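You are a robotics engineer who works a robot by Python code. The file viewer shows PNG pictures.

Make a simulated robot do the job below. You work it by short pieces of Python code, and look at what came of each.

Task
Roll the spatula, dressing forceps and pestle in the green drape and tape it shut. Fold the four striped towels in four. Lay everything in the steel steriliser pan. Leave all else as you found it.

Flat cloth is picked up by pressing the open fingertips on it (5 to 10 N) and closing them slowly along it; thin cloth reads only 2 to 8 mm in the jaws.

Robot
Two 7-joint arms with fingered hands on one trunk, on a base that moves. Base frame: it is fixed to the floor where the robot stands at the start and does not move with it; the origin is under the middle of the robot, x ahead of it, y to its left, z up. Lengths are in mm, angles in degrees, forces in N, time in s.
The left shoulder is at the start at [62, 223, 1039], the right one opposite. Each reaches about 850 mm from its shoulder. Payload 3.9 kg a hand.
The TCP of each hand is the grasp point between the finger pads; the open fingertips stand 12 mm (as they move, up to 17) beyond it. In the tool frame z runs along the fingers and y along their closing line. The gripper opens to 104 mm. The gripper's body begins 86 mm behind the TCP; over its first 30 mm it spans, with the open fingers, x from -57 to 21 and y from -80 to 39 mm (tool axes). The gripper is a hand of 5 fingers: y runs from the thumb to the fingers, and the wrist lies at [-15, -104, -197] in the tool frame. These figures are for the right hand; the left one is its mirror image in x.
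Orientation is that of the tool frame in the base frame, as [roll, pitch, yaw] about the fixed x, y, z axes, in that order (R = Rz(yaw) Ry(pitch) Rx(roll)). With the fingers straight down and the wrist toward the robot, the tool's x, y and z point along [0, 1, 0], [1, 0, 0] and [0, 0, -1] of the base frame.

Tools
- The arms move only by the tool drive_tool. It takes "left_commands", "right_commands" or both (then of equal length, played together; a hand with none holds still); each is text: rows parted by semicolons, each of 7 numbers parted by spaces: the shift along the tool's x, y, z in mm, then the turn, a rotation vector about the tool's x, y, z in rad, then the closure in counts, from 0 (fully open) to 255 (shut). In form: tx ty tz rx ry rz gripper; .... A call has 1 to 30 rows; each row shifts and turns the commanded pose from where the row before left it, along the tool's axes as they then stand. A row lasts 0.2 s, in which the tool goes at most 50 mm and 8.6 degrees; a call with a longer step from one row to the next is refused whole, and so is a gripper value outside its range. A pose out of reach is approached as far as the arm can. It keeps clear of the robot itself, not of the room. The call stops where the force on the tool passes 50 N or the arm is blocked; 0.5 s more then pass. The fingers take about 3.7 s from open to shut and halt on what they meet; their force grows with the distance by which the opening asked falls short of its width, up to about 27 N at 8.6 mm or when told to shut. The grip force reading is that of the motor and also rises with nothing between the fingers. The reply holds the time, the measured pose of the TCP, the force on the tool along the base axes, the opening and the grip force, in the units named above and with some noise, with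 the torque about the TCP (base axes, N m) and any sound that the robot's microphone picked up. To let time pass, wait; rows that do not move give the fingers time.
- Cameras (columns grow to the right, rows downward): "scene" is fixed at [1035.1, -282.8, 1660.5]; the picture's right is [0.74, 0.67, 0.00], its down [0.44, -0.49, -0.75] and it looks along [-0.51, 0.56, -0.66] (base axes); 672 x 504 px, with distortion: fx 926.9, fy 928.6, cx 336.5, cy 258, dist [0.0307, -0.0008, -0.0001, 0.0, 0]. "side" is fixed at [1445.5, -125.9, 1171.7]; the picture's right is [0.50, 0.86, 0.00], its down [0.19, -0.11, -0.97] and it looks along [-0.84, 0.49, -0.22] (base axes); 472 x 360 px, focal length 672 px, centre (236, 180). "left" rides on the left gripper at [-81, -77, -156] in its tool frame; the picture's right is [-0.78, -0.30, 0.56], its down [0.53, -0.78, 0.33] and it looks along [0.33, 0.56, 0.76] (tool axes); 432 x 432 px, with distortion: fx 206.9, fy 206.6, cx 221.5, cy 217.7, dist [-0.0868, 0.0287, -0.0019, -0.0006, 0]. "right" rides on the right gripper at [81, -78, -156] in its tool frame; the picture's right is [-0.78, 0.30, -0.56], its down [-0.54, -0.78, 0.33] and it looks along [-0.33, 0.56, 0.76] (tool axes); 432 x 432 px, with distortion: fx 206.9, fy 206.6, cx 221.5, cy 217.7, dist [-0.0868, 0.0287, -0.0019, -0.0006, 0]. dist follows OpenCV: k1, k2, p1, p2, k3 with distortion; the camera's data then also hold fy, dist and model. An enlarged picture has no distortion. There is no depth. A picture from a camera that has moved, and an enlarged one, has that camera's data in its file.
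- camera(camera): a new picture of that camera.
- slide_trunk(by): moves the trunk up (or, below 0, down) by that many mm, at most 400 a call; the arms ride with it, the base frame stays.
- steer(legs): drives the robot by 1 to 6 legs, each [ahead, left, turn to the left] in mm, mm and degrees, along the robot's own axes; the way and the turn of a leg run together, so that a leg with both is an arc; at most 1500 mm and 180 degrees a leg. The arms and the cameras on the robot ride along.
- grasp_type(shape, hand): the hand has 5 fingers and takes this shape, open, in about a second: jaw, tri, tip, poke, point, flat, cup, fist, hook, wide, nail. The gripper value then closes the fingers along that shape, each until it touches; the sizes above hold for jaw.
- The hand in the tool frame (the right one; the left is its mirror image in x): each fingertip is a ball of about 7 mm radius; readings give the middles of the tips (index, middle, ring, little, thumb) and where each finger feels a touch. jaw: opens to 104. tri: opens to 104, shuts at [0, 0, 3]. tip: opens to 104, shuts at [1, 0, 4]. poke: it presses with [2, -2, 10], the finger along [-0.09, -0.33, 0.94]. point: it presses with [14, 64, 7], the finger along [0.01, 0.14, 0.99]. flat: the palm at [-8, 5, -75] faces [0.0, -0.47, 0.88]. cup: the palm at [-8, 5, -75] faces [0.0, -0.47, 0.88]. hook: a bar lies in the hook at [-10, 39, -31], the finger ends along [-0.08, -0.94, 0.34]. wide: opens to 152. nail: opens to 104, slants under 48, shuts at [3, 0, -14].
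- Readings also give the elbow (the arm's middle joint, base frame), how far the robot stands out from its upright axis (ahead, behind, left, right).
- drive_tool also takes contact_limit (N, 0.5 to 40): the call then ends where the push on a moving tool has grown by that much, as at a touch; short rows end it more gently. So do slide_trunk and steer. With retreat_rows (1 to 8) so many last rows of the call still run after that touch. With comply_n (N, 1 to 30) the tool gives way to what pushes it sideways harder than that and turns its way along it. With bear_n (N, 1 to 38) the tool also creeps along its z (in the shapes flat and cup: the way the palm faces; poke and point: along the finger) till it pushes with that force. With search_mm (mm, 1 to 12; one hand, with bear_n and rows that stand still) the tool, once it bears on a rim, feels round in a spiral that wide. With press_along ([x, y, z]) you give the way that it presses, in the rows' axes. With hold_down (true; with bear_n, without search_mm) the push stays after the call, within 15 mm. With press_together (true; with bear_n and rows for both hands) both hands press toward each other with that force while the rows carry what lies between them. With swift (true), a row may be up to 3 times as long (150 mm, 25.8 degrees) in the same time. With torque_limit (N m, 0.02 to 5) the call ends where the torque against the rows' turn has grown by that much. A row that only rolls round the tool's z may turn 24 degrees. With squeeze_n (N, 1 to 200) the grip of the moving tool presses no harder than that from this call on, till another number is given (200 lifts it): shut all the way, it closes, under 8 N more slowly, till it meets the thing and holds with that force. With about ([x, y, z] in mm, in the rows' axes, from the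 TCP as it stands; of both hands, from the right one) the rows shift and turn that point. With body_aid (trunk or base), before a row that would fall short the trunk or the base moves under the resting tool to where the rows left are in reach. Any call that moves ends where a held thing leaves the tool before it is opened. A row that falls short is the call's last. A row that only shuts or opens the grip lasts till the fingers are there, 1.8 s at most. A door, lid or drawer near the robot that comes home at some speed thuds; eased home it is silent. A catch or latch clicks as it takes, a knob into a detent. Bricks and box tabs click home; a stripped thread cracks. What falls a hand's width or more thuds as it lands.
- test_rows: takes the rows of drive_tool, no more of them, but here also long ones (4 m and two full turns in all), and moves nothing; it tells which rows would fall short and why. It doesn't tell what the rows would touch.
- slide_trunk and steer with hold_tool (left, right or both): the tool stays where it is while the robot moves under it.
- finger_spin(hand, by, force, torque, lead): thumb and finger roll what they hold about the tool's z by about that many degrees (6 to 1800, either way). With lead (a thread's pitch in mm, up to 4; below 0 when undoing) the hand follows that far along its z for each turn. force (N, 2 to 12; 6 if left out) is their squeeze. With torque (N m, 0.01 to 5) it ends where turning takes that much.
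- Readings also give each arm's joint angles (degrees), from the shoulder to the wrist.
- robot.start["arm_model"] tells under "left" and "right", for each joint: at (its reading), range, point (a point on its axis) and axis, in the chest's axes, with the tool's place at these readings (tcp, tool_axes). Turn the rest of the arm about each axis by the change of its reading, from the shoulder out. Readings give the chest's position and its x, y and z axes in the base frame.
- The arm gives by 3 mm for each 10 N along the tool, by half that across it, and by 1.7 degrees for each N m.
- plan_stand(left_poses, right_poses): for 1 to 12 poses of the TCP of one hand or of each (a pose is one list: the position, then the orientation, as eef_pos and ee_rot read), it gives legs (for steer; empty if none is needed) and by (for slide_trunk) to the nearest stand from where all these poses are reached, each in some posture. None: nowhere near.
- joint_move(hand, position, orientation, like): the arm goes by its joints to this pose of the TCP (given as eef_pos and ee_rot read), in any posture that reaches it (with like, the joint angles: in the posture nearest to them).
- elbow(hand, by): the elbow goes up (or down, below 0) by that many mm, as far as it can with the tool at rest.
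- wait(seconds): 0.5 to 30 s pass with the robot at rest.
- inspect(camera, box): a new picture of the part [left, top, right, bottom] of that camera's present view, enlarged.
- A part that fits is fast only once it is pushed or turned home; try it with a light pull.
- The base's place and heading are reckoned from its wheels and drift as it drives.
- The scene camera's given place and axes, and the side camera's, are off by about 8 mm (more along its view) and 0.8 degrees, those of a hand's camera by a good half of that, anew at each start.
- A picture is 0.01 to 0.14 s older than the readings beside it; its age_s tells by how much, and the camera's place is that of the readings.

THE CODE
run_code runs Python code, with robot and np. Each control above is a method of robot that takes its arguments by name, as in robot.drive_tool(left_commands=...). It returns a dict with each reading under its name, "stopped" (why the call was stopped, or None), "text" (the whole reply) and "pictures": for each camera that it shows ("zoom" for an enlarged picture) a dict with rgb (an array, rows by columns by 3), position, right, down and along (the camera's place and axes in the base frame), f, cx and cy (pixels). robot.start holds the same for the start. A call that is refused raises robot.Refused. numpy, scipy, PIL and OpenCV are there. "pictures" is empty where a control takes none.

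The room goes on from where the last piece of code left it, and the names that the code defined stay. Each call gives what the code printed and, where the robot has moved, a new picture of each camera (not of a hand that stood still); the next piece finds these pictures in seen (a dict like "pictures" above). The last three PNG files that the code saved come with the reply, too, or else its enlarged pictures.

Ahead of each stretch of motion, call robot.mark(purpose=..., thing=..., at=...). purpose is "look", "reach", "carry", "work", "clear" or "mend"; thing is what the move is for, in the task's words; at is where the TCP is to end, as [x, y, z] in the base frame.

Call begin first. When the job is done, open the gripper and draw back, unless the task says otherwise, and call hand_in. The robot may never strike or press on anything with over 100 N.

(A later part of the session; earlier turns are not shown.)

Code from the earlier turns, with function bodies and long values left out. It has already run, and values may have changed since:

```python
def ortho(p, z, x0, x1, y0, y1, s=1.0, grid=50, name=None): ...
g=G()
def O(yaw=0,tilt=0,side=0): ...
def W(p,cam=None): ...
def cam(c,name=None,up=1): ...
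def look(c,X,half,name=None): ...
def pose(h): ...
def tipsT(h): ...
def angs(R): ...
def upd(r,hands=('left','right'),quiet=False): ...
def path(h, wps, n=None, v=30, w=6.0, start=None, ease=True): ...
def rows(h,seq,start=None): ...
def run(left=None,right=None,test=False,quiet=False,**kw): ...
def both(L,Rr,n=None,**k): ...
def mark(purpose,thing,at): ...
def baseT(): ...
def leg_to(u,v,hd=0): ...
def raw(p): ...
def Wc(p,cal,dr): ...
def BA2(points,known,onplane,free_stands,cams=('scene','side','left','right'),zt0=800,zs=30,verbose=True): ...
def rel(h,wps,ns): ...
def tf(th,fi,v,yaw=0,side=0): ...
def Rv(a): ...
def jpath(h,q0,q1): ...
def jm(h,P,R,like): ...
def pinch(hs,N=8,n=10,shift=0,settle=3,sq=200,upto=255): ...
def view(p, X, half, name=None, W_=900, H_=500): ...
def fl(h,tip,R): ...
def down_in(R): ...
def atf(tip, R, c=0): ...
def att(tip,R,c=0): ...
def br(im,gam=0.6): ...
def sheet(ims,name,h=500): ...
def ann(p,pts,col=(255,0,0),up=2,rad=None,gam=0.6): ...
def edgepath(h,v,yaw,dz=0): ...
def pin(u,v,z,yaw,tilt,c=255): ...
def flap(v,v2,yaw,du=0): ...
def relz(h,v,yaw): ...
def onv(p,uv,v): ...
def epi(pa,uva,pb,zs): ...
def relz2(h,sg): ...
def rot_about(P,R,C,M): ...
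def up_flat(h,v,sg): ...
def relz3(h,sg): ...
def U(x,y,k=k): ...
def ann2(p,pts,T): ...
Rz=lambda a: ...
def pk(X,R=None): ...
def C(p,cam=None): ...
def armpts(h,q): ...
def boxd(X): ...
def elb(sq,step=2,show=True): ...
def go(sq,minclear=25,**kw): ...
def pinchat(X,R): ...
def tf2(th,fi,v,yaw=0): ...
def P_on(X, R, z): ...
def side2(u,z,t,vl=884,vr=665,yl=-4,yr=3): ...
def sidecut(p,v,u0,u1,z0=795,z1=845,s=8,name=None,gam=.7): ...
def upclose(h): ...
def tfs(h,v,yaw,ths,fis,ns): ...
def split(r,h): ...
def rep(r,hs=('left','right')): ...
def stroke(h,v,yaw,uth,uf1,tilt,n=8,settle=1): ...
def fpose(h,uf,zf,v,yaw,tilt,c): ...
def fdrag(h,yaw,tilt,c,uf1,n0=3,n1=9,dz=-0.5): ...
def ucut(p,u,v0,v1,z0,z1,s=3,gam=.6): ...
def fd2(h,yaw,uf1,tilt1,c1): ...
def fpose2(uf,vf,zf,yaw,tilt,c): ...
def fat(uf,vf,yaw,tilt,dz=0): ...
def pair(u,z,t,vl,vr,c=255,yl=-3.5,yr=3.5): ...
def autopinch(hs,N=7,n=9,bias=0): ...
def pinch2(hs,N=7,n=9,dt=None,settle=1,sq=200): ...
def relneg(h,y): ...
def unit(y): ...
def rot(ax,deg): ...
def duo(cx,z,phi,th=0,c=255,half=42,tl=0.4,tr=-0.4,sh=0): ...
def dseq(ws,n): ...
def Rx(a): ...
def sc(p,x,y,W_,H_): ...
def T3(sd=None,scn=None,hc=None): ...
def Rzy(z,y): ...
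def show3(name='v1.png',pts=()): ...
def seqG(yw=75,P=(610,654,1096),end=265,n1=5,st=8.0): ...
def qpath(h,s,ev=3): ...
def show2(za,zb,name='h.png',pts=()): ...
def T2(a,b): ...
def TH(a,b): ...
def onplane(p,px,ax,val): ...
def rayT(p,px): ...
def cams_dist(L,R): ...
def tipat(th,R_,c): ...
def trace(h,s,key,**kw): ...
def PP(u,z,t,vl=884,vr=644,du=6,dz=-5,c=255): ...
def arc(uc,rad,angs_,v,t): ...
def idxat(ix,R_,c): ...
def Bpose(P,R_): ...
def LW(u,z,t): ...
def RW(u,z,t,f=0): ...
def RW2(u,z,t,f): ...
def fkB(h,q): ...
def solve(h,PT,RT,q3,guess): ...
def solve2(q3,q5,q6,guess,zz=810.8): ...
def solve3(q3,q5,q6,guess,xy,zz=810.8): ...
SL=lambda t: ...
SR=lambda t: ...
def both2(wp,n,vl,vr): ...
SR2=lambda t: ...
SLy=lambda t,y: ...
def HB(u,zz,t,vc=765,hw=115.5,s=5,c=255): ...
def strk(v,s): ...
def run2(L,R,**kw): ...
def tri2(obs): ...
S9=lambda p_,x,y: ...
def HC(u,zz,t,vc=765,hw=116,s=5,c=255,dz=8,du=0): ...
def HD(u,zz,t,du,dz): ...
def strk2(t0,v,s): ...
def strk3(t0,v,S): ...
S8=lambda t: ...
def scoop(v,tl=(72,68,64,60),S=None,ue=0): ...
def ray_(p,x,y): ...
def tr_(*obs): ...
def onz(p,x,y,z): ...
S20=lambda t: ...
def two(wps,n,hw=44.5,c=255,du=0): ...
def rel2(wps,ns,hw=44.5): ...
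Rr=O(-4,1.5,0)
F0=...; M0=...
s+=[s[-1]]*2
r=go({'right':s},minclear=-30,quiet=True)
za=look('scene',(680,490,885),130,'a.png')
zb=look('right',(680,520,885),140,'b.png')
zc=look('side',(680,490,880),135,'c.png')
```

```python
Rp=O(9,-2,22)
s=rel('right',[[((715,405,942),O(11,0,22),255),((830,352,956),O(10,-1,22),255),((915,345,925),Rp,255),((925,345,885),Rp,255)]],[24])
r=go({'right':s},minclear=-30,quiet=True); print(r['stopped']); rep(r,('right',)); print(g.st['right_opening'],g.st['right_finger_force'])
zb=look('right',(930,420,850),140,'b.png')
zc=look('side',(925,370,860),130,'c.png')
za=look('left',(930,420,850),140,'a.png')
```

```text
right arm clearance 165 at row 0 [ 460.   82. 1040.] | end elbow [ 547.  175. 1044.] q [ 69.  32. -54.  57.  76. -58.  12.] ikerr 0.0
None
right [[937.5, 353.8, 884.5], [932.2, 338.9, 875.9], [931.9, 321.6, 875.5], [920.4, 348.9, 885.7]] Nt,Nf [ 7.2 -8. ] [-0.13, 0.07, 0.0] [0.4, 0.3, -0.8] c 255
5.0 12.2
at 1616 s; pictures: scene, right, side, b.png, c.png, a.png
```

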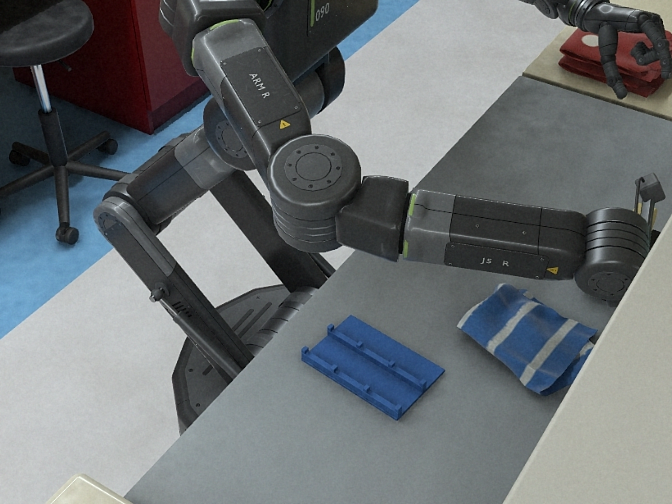

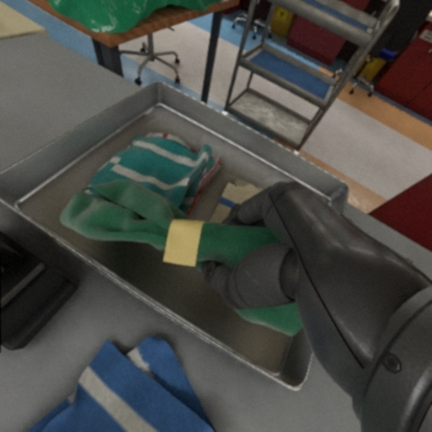

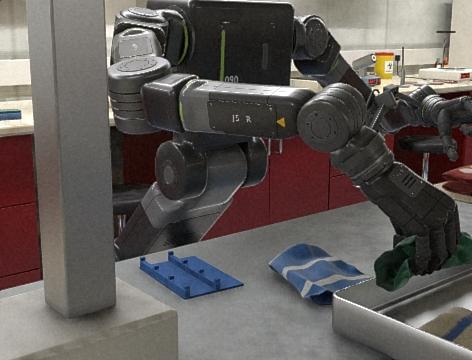

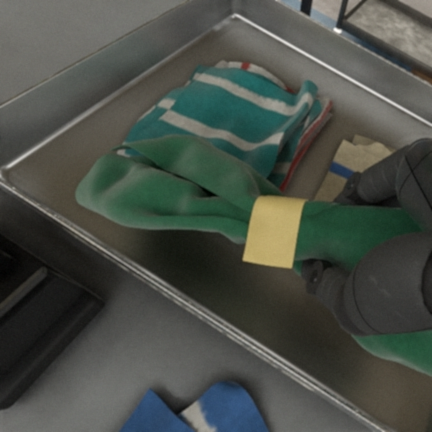

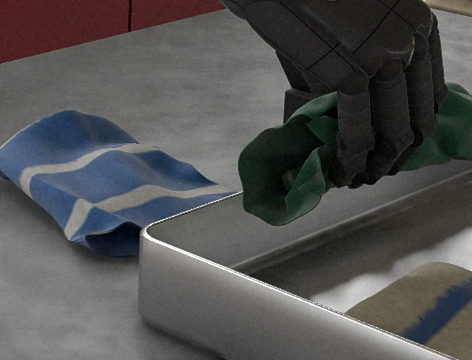

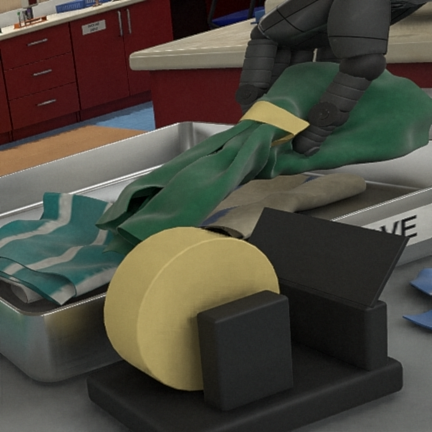

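```python
print('rim',onz(zb,100,255,856),onz(zb,300,385,856))
s=rel('right',[[((924,347,850),O(9,-3,21),255),((923,348,823),O(9,-3,18),255)]],[10])
r=go({'right':s},minclear=-30,contact_limit=5,quiet=True); print(r['stopped']); rep(r,('right',))
zb=look('right',(925,420,830),120,'b.png')
zc=look('side',(915,330,840),100,'c.png')
za=look('left',(920,380,850),90,'a.png')
```

```text
rim [869. 460. 856.] [865. 323. 856.]
right arm clearance 154 at row 9 [ 546.  191. 1020.] | end elbow [ 546.  191. 1020.] q [ 64.  29. -54.  53.  70. -54.  10.] ikerr 0.0
stopped in row 10 (right hand): the force on the tool changed by as much as was asked; the commanded pose now lies on the row's line, as far along as the tool got
right [[933.7, 356.3, 826.3], [928.4, 338.7, 817.8], [927.9, 322.2, 819.3], [916.5, 350.0, 827.5]] Nt,Nf [ 7.9 -5.9] [-0.09, 0.07, 0.01] [0.0, 0.6, 2.0] c 255
at 1624 s; pictures: scene, right, side, b.png, c.png, a.png
```

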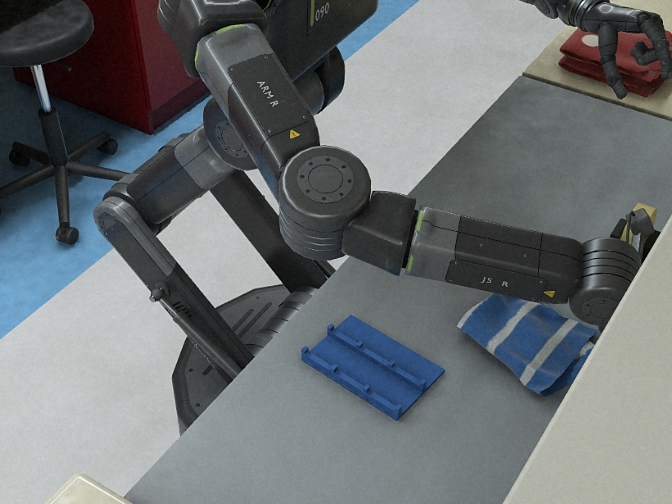

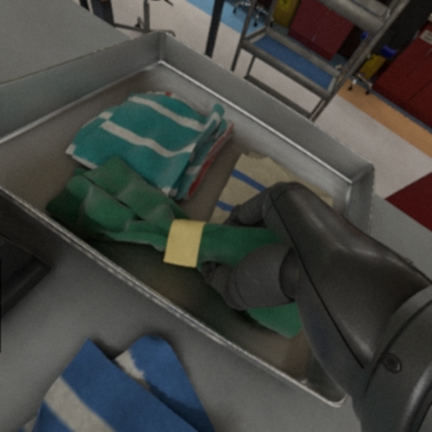

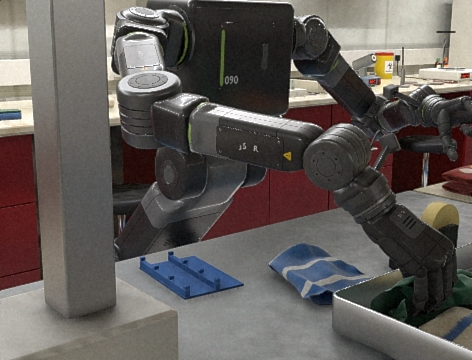

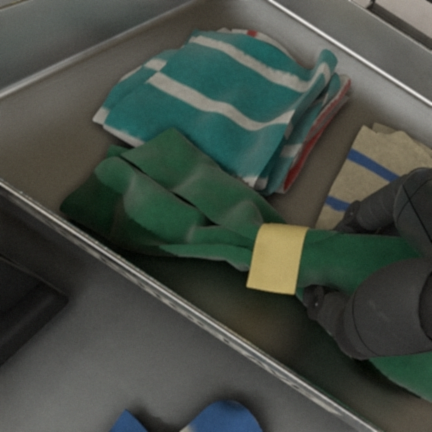

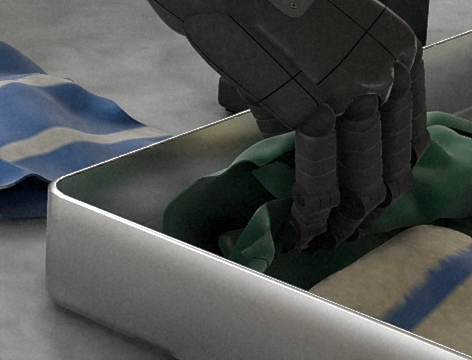

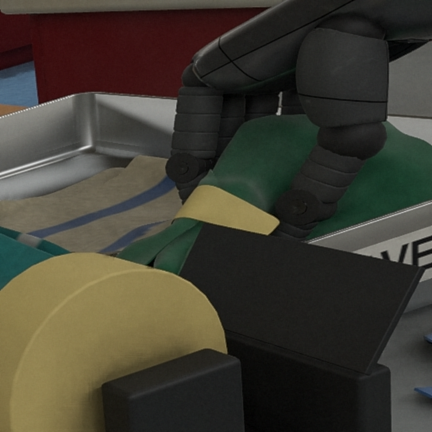

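```python
mark('clear','green drape roll',(925,345,935))
p0,R0=pose('right')
s=rel('right',[((926,348,828),O(8,-3,15),175),((930,348,831),O(7,-3,13),120)],[4,4]); s+=[s[-1]]
r=run(right=s,quiet=True); print(r['stopped']); rep(r,('right',))
zc=look('side',(915,330,840),100,'c.png')
s=rel('right',[[((931,348,850),O(7,-3,13),110),((930,347,885),O(6,-1,12),85),((920,345,940),O(4,6,12),80)]],[12])
r=trace('right',s,None); rep(g.st,('right',))
zb=look('right',(925,400,820),140,'b.png')
zc=look('side',(915,330,830),100,'a.png')
```

```text
None
right [[961.8, 358.9, 826.7], [964.8, 342.7, 823.3], [967.4, 327.1, 822.8], [893.4, 344.2, 829.6]] Nt,Nf [ 1.3 -0.7] [-0.04, 0.06, -0.01] [0.1, 0.0, 0.6] c 120
t 1629.4 stopped: None
  right [919.8 345.2 940. ] ang [ 3.8  6.  12.1] F [0.6 0.3 0.2] open 73.1 ff 0.1 q [81, 42, -77, 76, 66, -51, 37]
   right joints allow a turn about the tool's z of [100.0, -70.0]
   stops so far 1
right [[961.8, 355.2, 942.1], [963.2, 338.7, 938.6], [965.3, 321.2, 939.0], [877.8, 343.1, 933.2]] Nt,Nf [ 0.6 -1.5] [-0.04, 0.08, -0.01] [0.5, 0.4, 0.2] c 80
at 1629 s; pictures: scene, right, side, c.png, b.png, a.png
```

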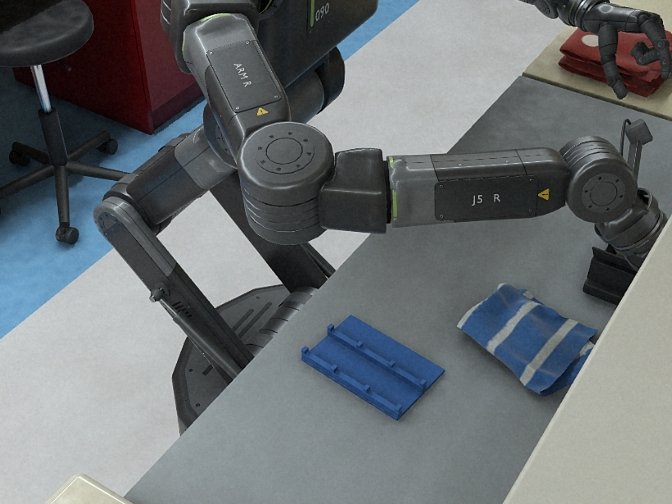

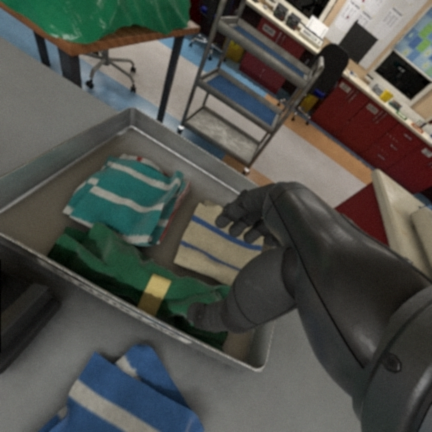

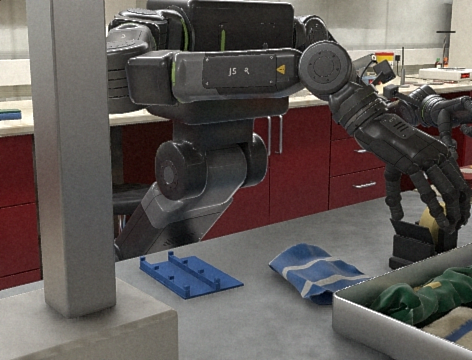

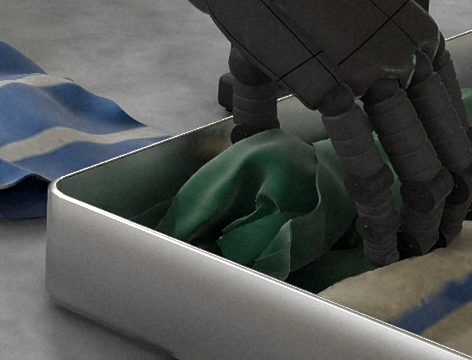

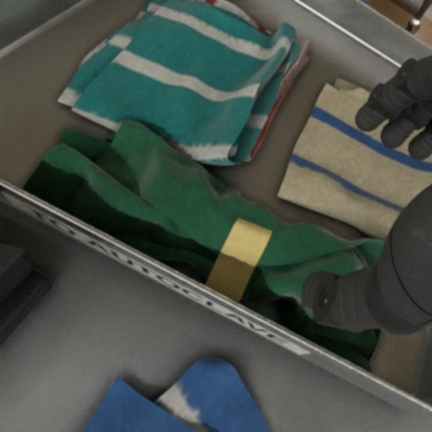

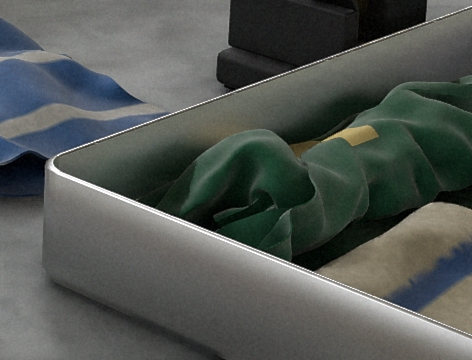

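```python
za=look('scene',(760,350,815),90,'a.png')
zc=look('side',(760,350,815),85,'c.png')
ortho(cam('right'),812,650,1200,200,620,s=1.7,grid=25,name='o1.png')
```

```text
at 1629 s; pictures: a.png, c.png, o1.png
```

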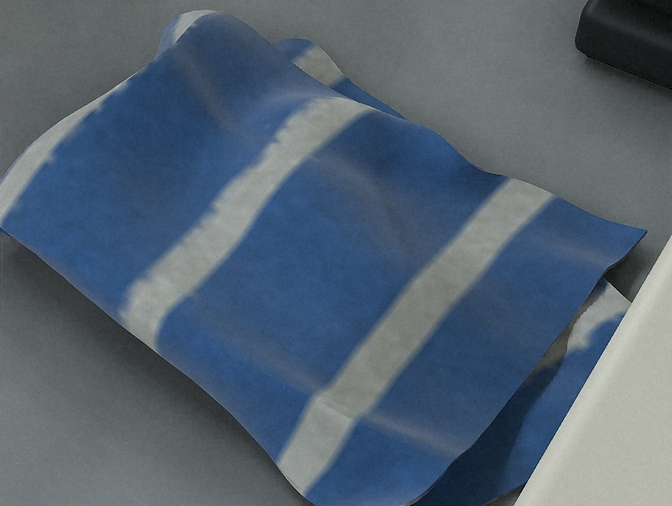

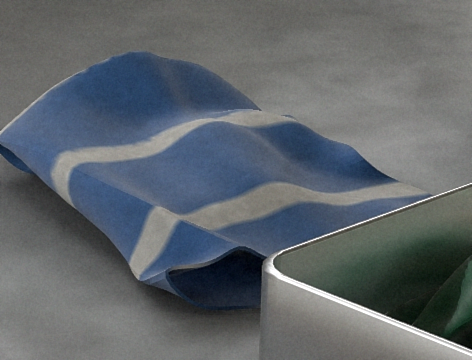

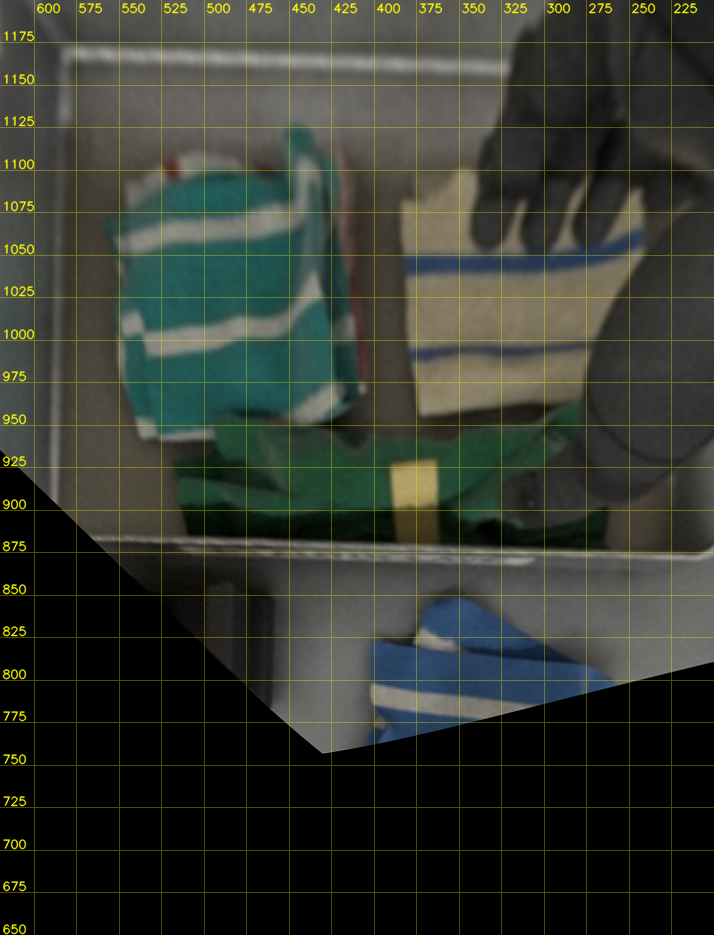

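```python
mark('reach','blue towel',(745,352,815))
s=rel('right',[[((850,345,935),O(2,4,6),60),((775,348,895),O(0,0,0),30)]],[9])
r=go({'right':s},minclear=-30,quiet=True); print(r['stopped'])
r=robot.grasp_type(shape='tip',hand='right'); upd(r); g.grip['right']=0
zb=look('right',(760,360,815),130,'b.png')
ortho(zb,815,640,880,240,480,s=3.6,grid=20,name='o1.png')
za=look('left',(760,360,815),110,'a.png')
```

```text
right arm clearance 202 at row 8 [ 491.   89. 1090.] | end elbow [ 491.   89. 1090.] q [ 76.  52. -79. 110.  47. -72.  62.] ikerr 0.0
None
t 1633.1 stopped: None
  left [740.7 751.5 964.6] ang [ -0.1  42.3 -32. ] F [ 0.7 -0.2  0.7] open 56.8 ff 0.1 q [6, 52, -14, 127, 21, -24, 54]
  right [775.7 347.7 894.5] ang [0.2 0.3 0.1] F [0.4 0.1 0.1] open 100.0 ff 0.1 q [78, 52, -82, 110, 47, -70, 63]
   stops so far 1
at 1633 s; pictures: scene, right, side, b.png, o1.png, a.png
```

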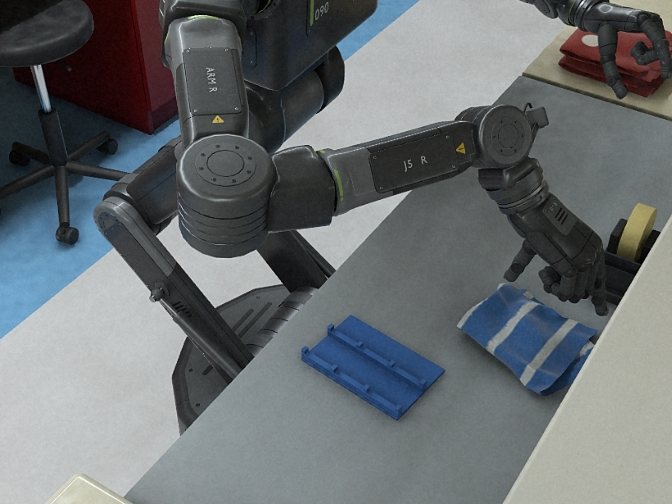

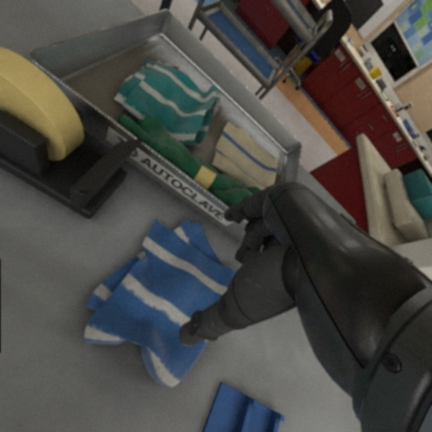

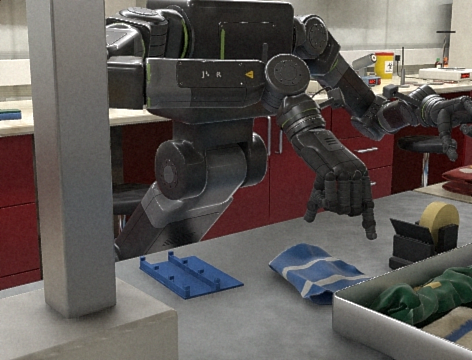

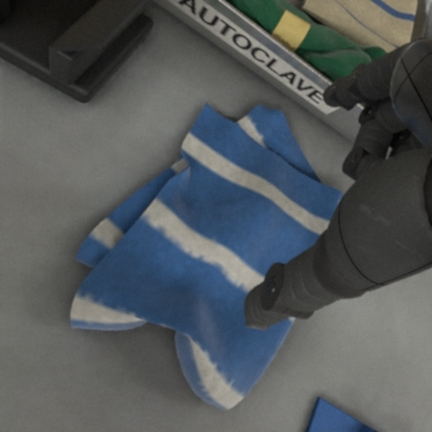

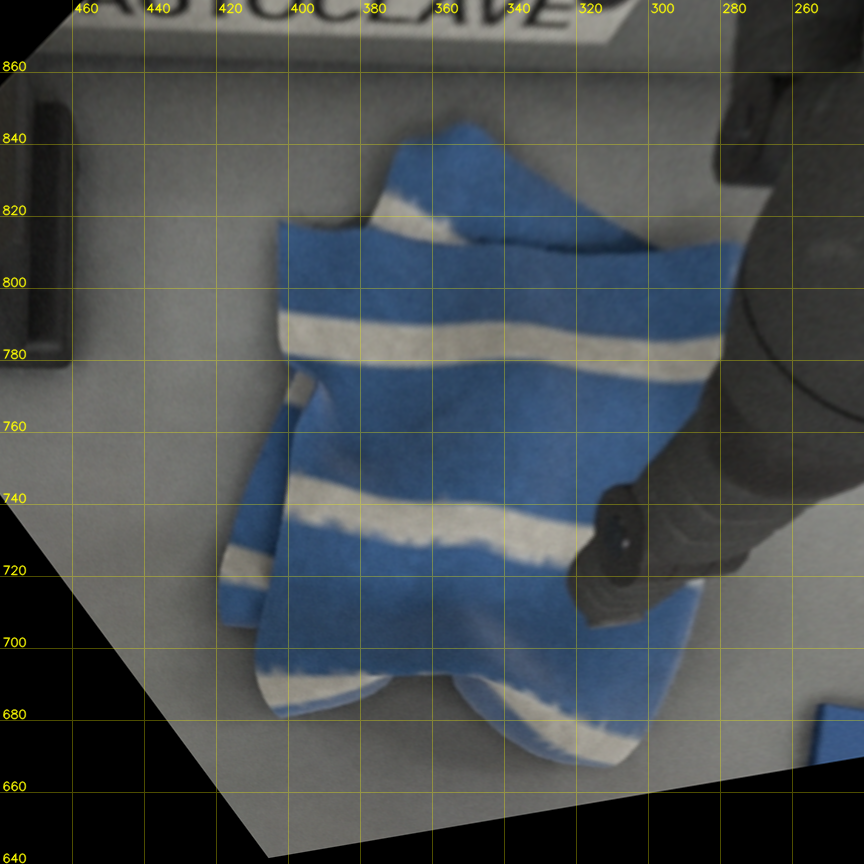

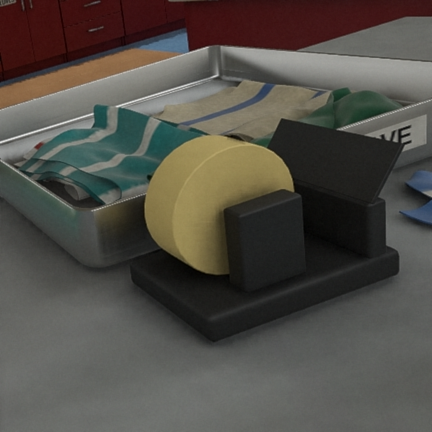

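```python
s=rel('right',[[((752,347,860),O(0,0,0),120),((746,347,827),O(0,0,0),150)]],[8])
r=go({'right':s},minclear=-30,quiet=True)
s=rel('right',[((746,347,816),O(0,0,0),150)]*2,[2,4])
r=run(right=s,bear_n=6,quiet=True); rep(r,('right',))
zb=look('right',(760,360,815),130,'c.png')
if r['right_wrist_force'][2]>4:
    mark('carry','blue towel',(522,548,815))
    z=pose('right')[0][2]
    sl=rel('right',[[((680,368,z),O(2,0,0),150),((615,452,z),O(7,0,0),150),((565,525,z),O(12,0,0),150)]],[20])
    r=go({'right':sl},minclear=-30,bear_n=6,quiet=True); rep(r,('right',)); print(r['stopped'])
zb=look('right',(575,535,815),130,'b.png')
ortho(zb,812,460,700,420,660,s=3.6,grid=20,name='o1.png')
```

```text
right arm clearance 168 at row 7 [ 464.   87. 1040.] | end elbow [ 464.   87. 1040.] q [ 60.  52. -73. 113.  35. -70.  64.] ikerr 0.0
right [[761.1, 348.4, 812.6], [741.8, 338.2, 864.2], [738.7, 322.6, 872.6], [727.0, 347.9, 813.3]] Nt,Nf [2.7 3.9] [-0.01, 0.03, -0.01] [0.5, -0.3, 5.9] c 150
right arm clearance 141 at row 16 [ 523.  167. 1007.] | end elbow [ 543.  196. 1011.] q [ 66.  28. -99. 135.  20. -95.  93.] ikerr 0.0
right [[580.6, 529.5, 811.1], [562.9, 514.7, 863.8], [563.1, 498.8, 872.0], [546.5, 521.3, 812.8]] Nt,Nf [3.3 3. ] [-0.02, 0.04, 0.0] [1.7, -1.0, 6.3] c 150
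None
at 1641 s; pictures: scene, right, side, c.png, b.png, o1.png
```

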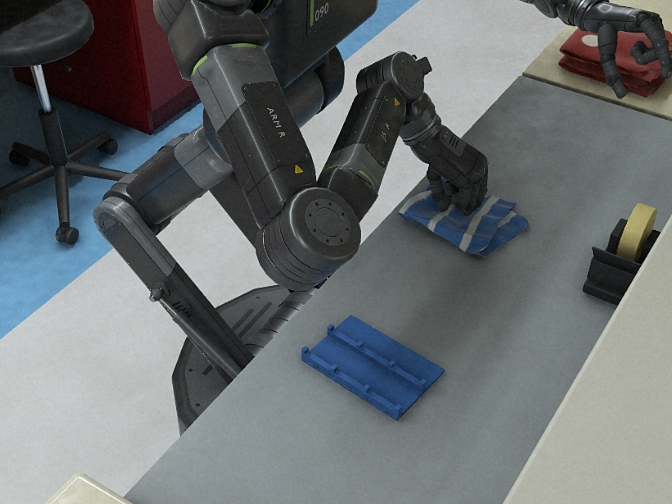

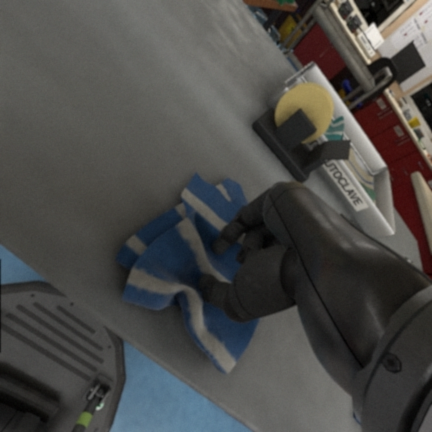

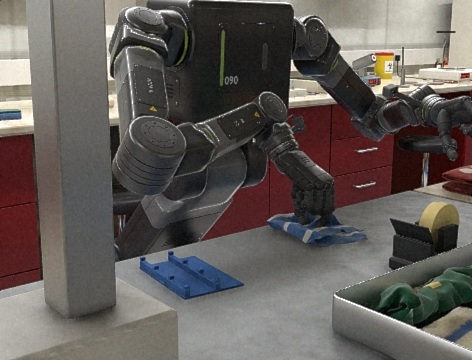

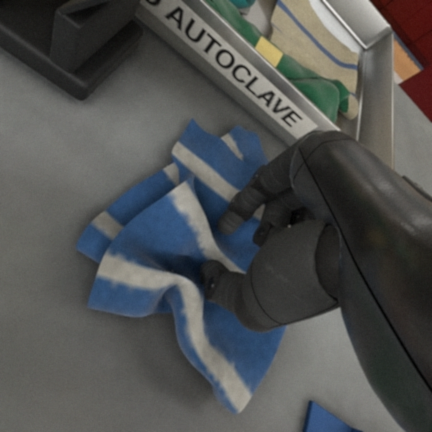

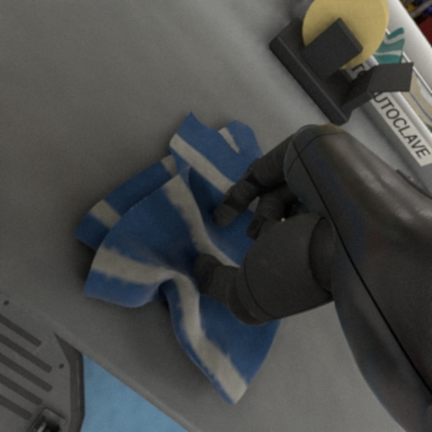

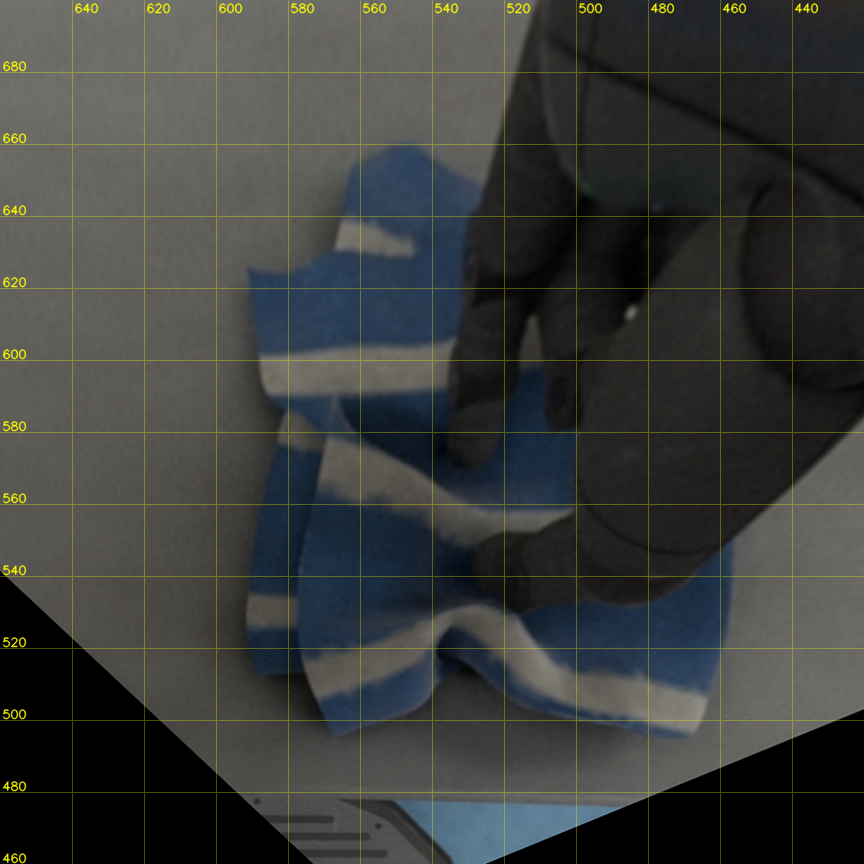

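```python
z=pose('right')[0][2]
sl=rel('right',[[((528,548,z),O(13,0,0),142)]],[7])
r=go({'right':sl},minclear=-30,bear_n=6,quiet=True); rep(r,('right',)); print(r['stopped'])
zb=look('right',(520,550,815),130,'b.png')
ortho(zb,812,420,660,440,680,s=3.6,grid=20,name='o1.png')
za=look('scene',(525,550,815),90,'a.png')
```

```text
right arm clearance 141 at row 0 [ 541.  197. 1007.] | end elbow [ 566.  239. 1020.] q [  69.   20. -106.  137.   21. -101.  103.] ikerr 0.0
right [[551.4, 554.2, 811.0], [526.0, 539.8, 863.2], [526.8, 521.6, 872.2], [505.7, 542.5, 811.8]] Nt,Nf [-0.   2.1] [0.06, 0.0, 0.02] [0.7, -0.1, 2.1] c 142
None
at 1644 s; pictures: scene, right, side, b.png, o1.png, a.png
```

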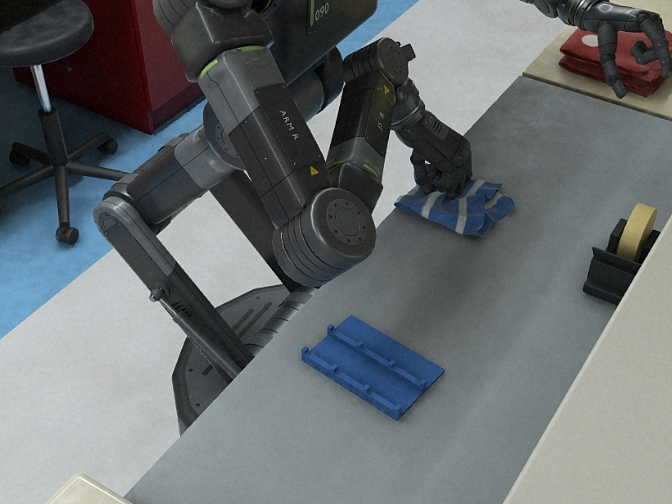

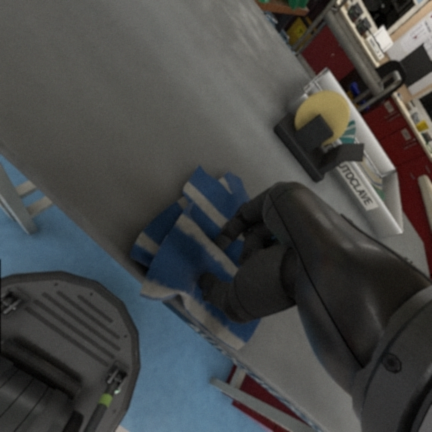

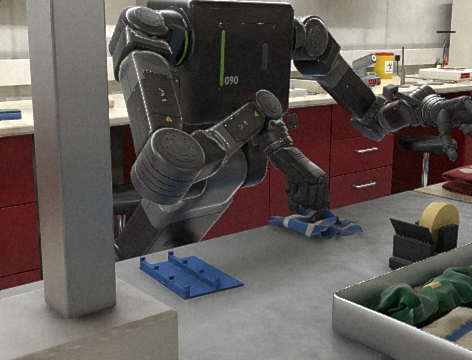

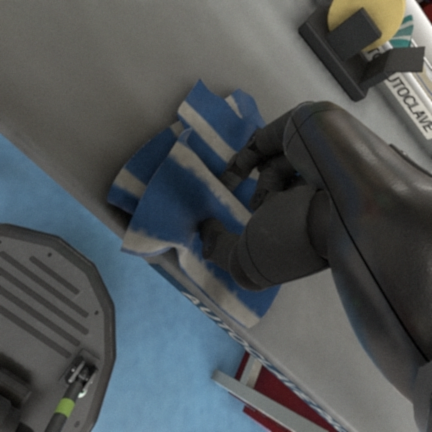

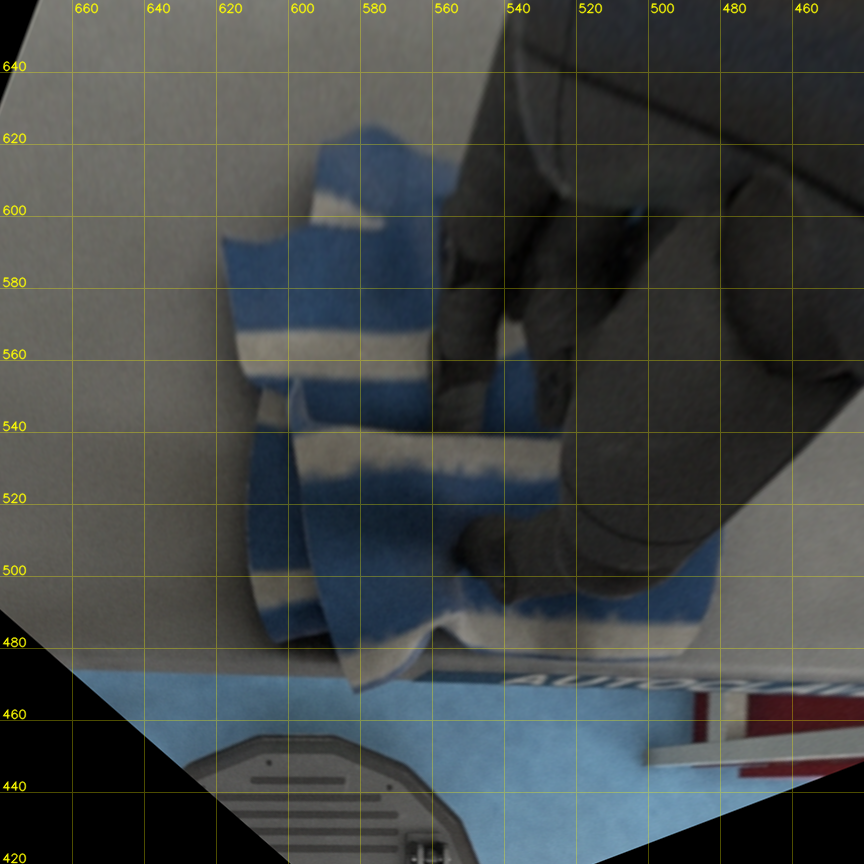

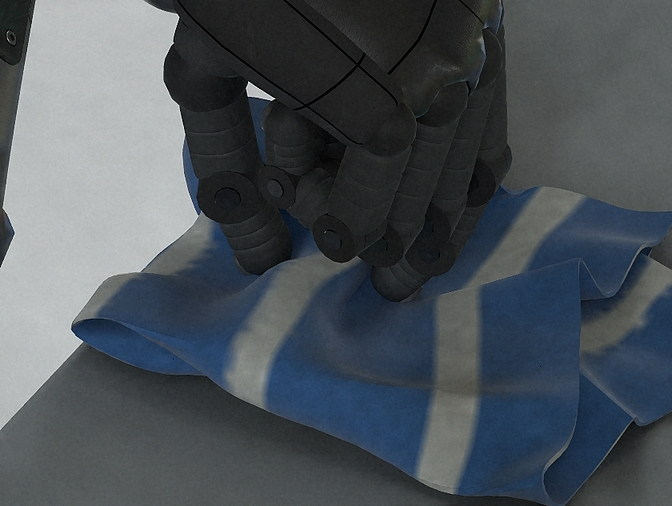

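```python
z=pose('right')[0][2]
sl=rel('right',[[((517,551,z),O(18,-1,0),142),((506,552,z+1.5),O(18,-5,0),142)]],[7])
r=go({'right':sl},minclear=-30,bear_n=6,quiet=True)
if r:
    rep(r,('right',)); print(r['stopped'])
    zb=look('right',(500,550,815),130,'b.png')
    ortho(zb,812,420,660,440,680,s=3.6,grid=20,name='o1.png')
    za=look('scene',(505,550,815),90,'a.png')
```

```text
right arm clearance 145 at row 2 [ 560.  234. 1011.] | end elbow [ 579.  249. 1044.] q [  74.   18. -109.  138.   29.  -96.  104.] ikerr 0.0
right [[526.9, 558.3, 810.7], [509.2, 545.6, 864.4], [512.1, 527.8, 873.1], [488.6, 546.2, 815.0]] Nt,Nf [-2.9  9.3] [0.07, -0.14, 0.0] [1.8, 0.4, 6.4] c 142
None
at 1646 s; pictures: scene, right, side, b.png, o1.png, a.png
```

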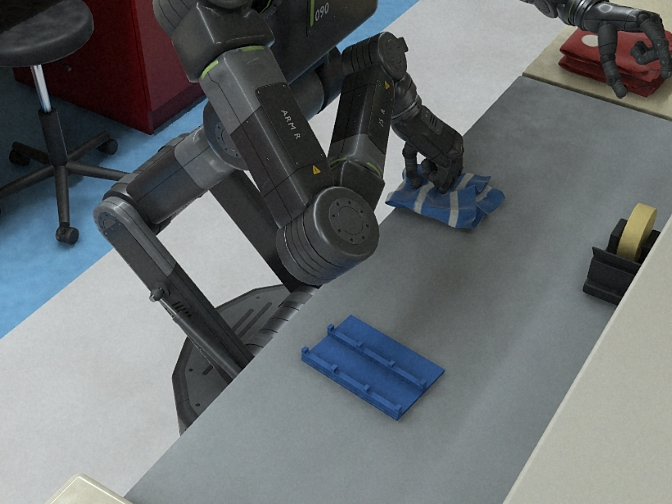

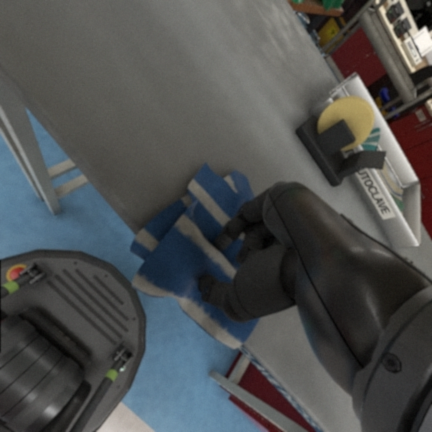

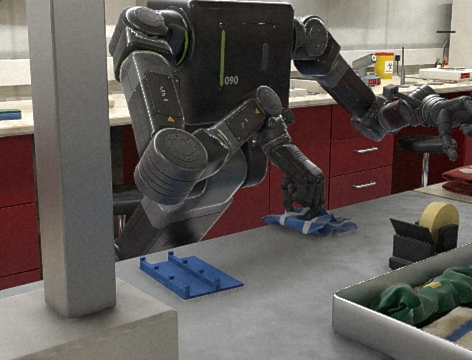

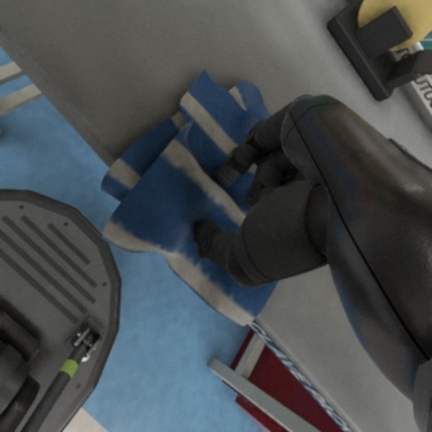

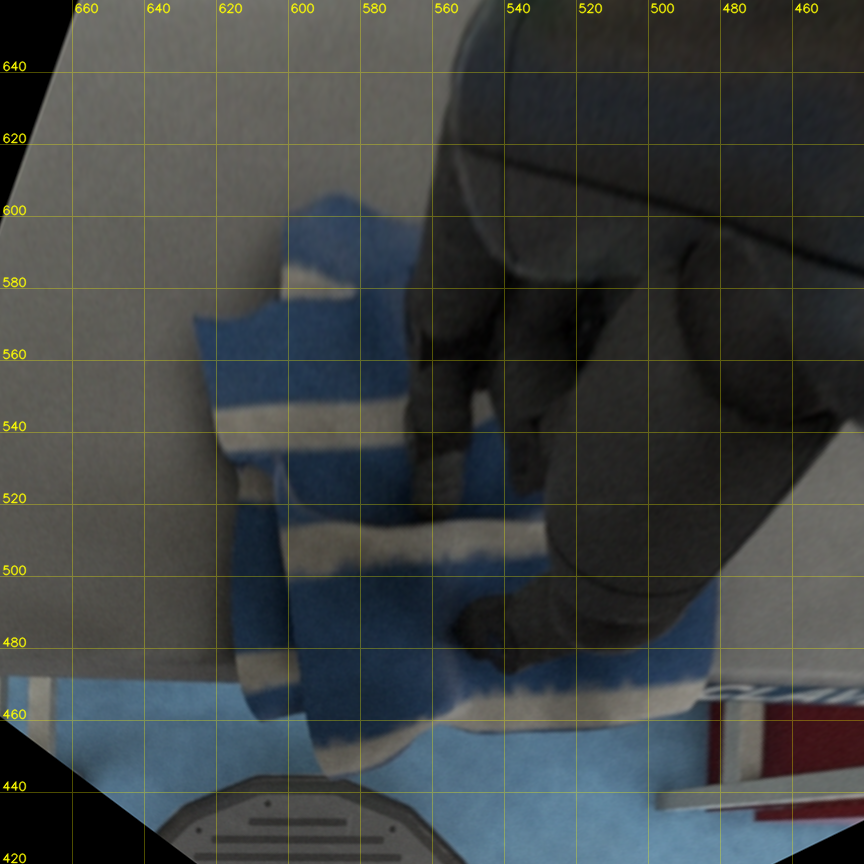

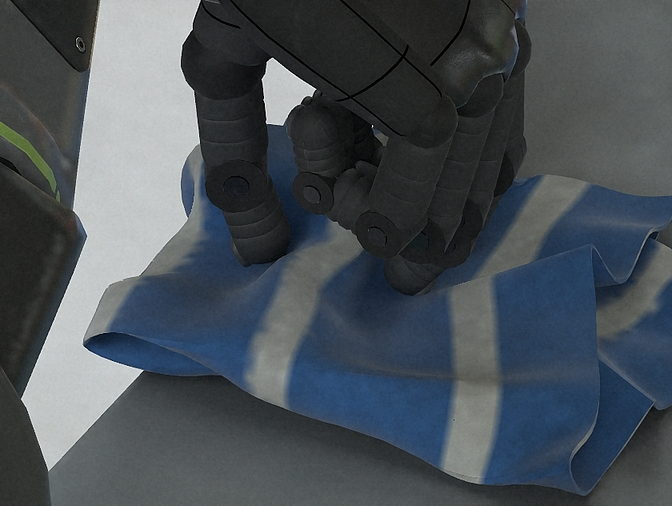

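```python
print('thumb by scene',onz(za,260,243,815),'index',onz(za,405,272,811),'edge',onz(za,140,372,800),onz(za,52,468,800))
print('edge by right cam',onz(zb,20,85,800),onz(zb,95,152,800))
mark('clear','blue towel',(600,510,900))
R=rel('right',[((508,552,845),O(18,-5,0),142),[((550,535,885),O(10,6,12),130),((625,490,905),O(0,32,26),110)]],[3,10])
L=rel('left',[[((700,690,945),SL(44),110),((690,650,915),SL(46),105)]],[13])
print(cams_dist(L,R))
r=go({'left':L,'right':R},minclear=-30,quiet=True); print(r['stopped'])
mark('reach','blue towel',(445,505,807))
r=robot.steer(legs=[leg_to(141,545,0)]); upd(r); print(r['stopped'],baseT())
za=look('scene',(515,550,812),90,'a.png')
zl=look('left',(515,550,812),125,'b.png')
zb=look('right',(515,550,812),125,'c.png')
```

```text
thumb by scene [486. 543. 815.] index [523. 557. 811.] edge [478. 494. 800.] [479. 447. 800.]
edge by right cam [470. 679. 800.] [474. 626. 800.]
166.0
left arm clearance 87 at row 12 [428. 834. 927.] | end elbow [284. 965. 880.] q [ -0.  36. -27. 131. -16. -27.  66.] ikerr 0.0
right arm clearance 62 at row 8 [369. 212. 861.] | end elbow [290. 159. 876.] q [  2.  35. -38. 144. -15. -56.  63.] ikerr 21.8
right hand would fall short: row 6, 7, 8, 9, 10, 11 (row 6: joint 4 at its end (1 is at the shoulder); short by 13.0 mm and 4.0 degrees; another posture of the arm reaches the last pose; with body_aid the robot looks for a place from which the rows are in reach)
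left fingertips at the last pose, as now bent (base frame): [[600.0, 748.0, 938.0], [540.0, 772.0, 937.0], [536.0, 790.0, 933.0], [534.0, 803.0, 932.0], [550.0, 740.0, 887.0]]
right fingertips at the last pose, as now bent (base frame): [[553.0, 581.0, 910.0], [515.0, 544.0, 934.0], [515.0, 525.0, 932.0], [515.0, 513.0, 932.0], [519.0,
NOT RUN
Traceback (most recent call last):
  File "code516", line 7, in <module>
    r=go({'left':L,'right':R},minclear=-30,quiet=True); print(r['stopped'])
                                                              ~^^^^^^^^^^^
TypeError: 'NoneType' object is not subscriptable
at 1646 s; pictures: scene, side
```

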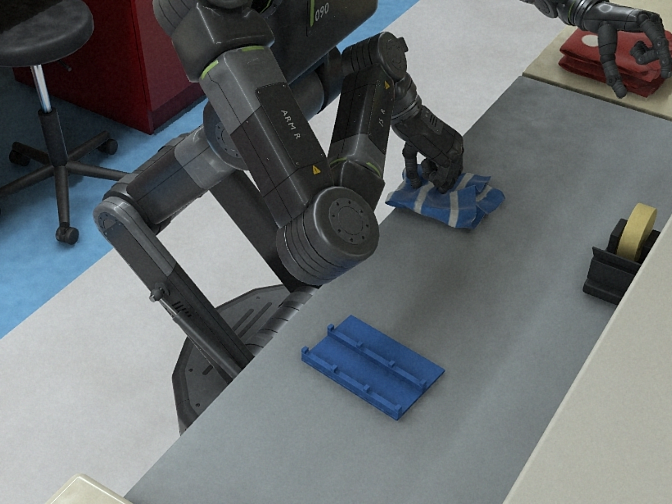

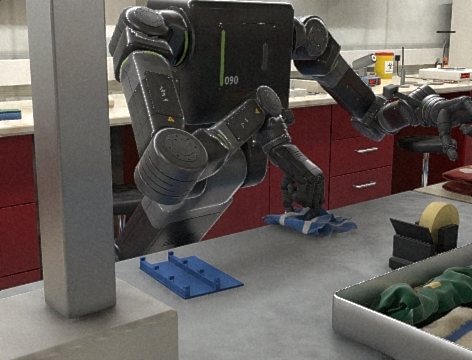

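```python
R=rel('right',[[((510,556,845),O(18,-5,0),142),((528,566,872),O(16,-4,0),125)]],[10])
L=rel('left',[[((715,735,950),SL(44),110),((695,720,925),SL(46),105)]],[10])
print(cams_dist(L,R))
r=go({'left':L,'right':R},minclear=-30,quiet=True)
if r:
    print(r['stopped'])
    mark('reach','blue towel',(445,505,807))
    r=robot.steer(legs=[leg_to(141,548,0)]); upd(r); print(r['stopped'],baseT())
    za=look('scene',(515,550,812),90,'a.png')
    zl=look('left',(515,550,812),125,'b.png')
    zb=look('right',(515,550,812),125,'c.png')
```

```text
138.0
left arm clearance 105 at row 9 [423. 893. 944.] | end elbow [ 259. 1003.  911.] q [ -7.  43. -13. 130.   1. -18.  58.] ikerr 0.0
right arm clearance 179 at row 0 [ 427.  511. 1023.] | end elbow [ 604.  279. 1148.] q [  94.   13. -109.  138.   45.  -90.  114.] ikerr 0.0
None
t 1650.2 stopped: None
  left [579.5 712.5 925.6] ang [ -0.   46.2 -32. ] F [ 0.3 -0.1  0.6] open 60.5 ff 0.1 q [-8, 40, -12, 131, 8, -18, 50]
  right [412.6 557.3 869.7] ang [15.9 -4.6 -0.2] F [0.4 0.  0. ] open 51.9 ff 0.0 q [66, 18, -88, 138, 33, -108, 91]
   stops so far 1
None (array([143.8, 552.2]), np.float64(-0.30169554643485436))
at 1650 s; pictures: scene, right, left, side, a.png, b.png, c.png
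```

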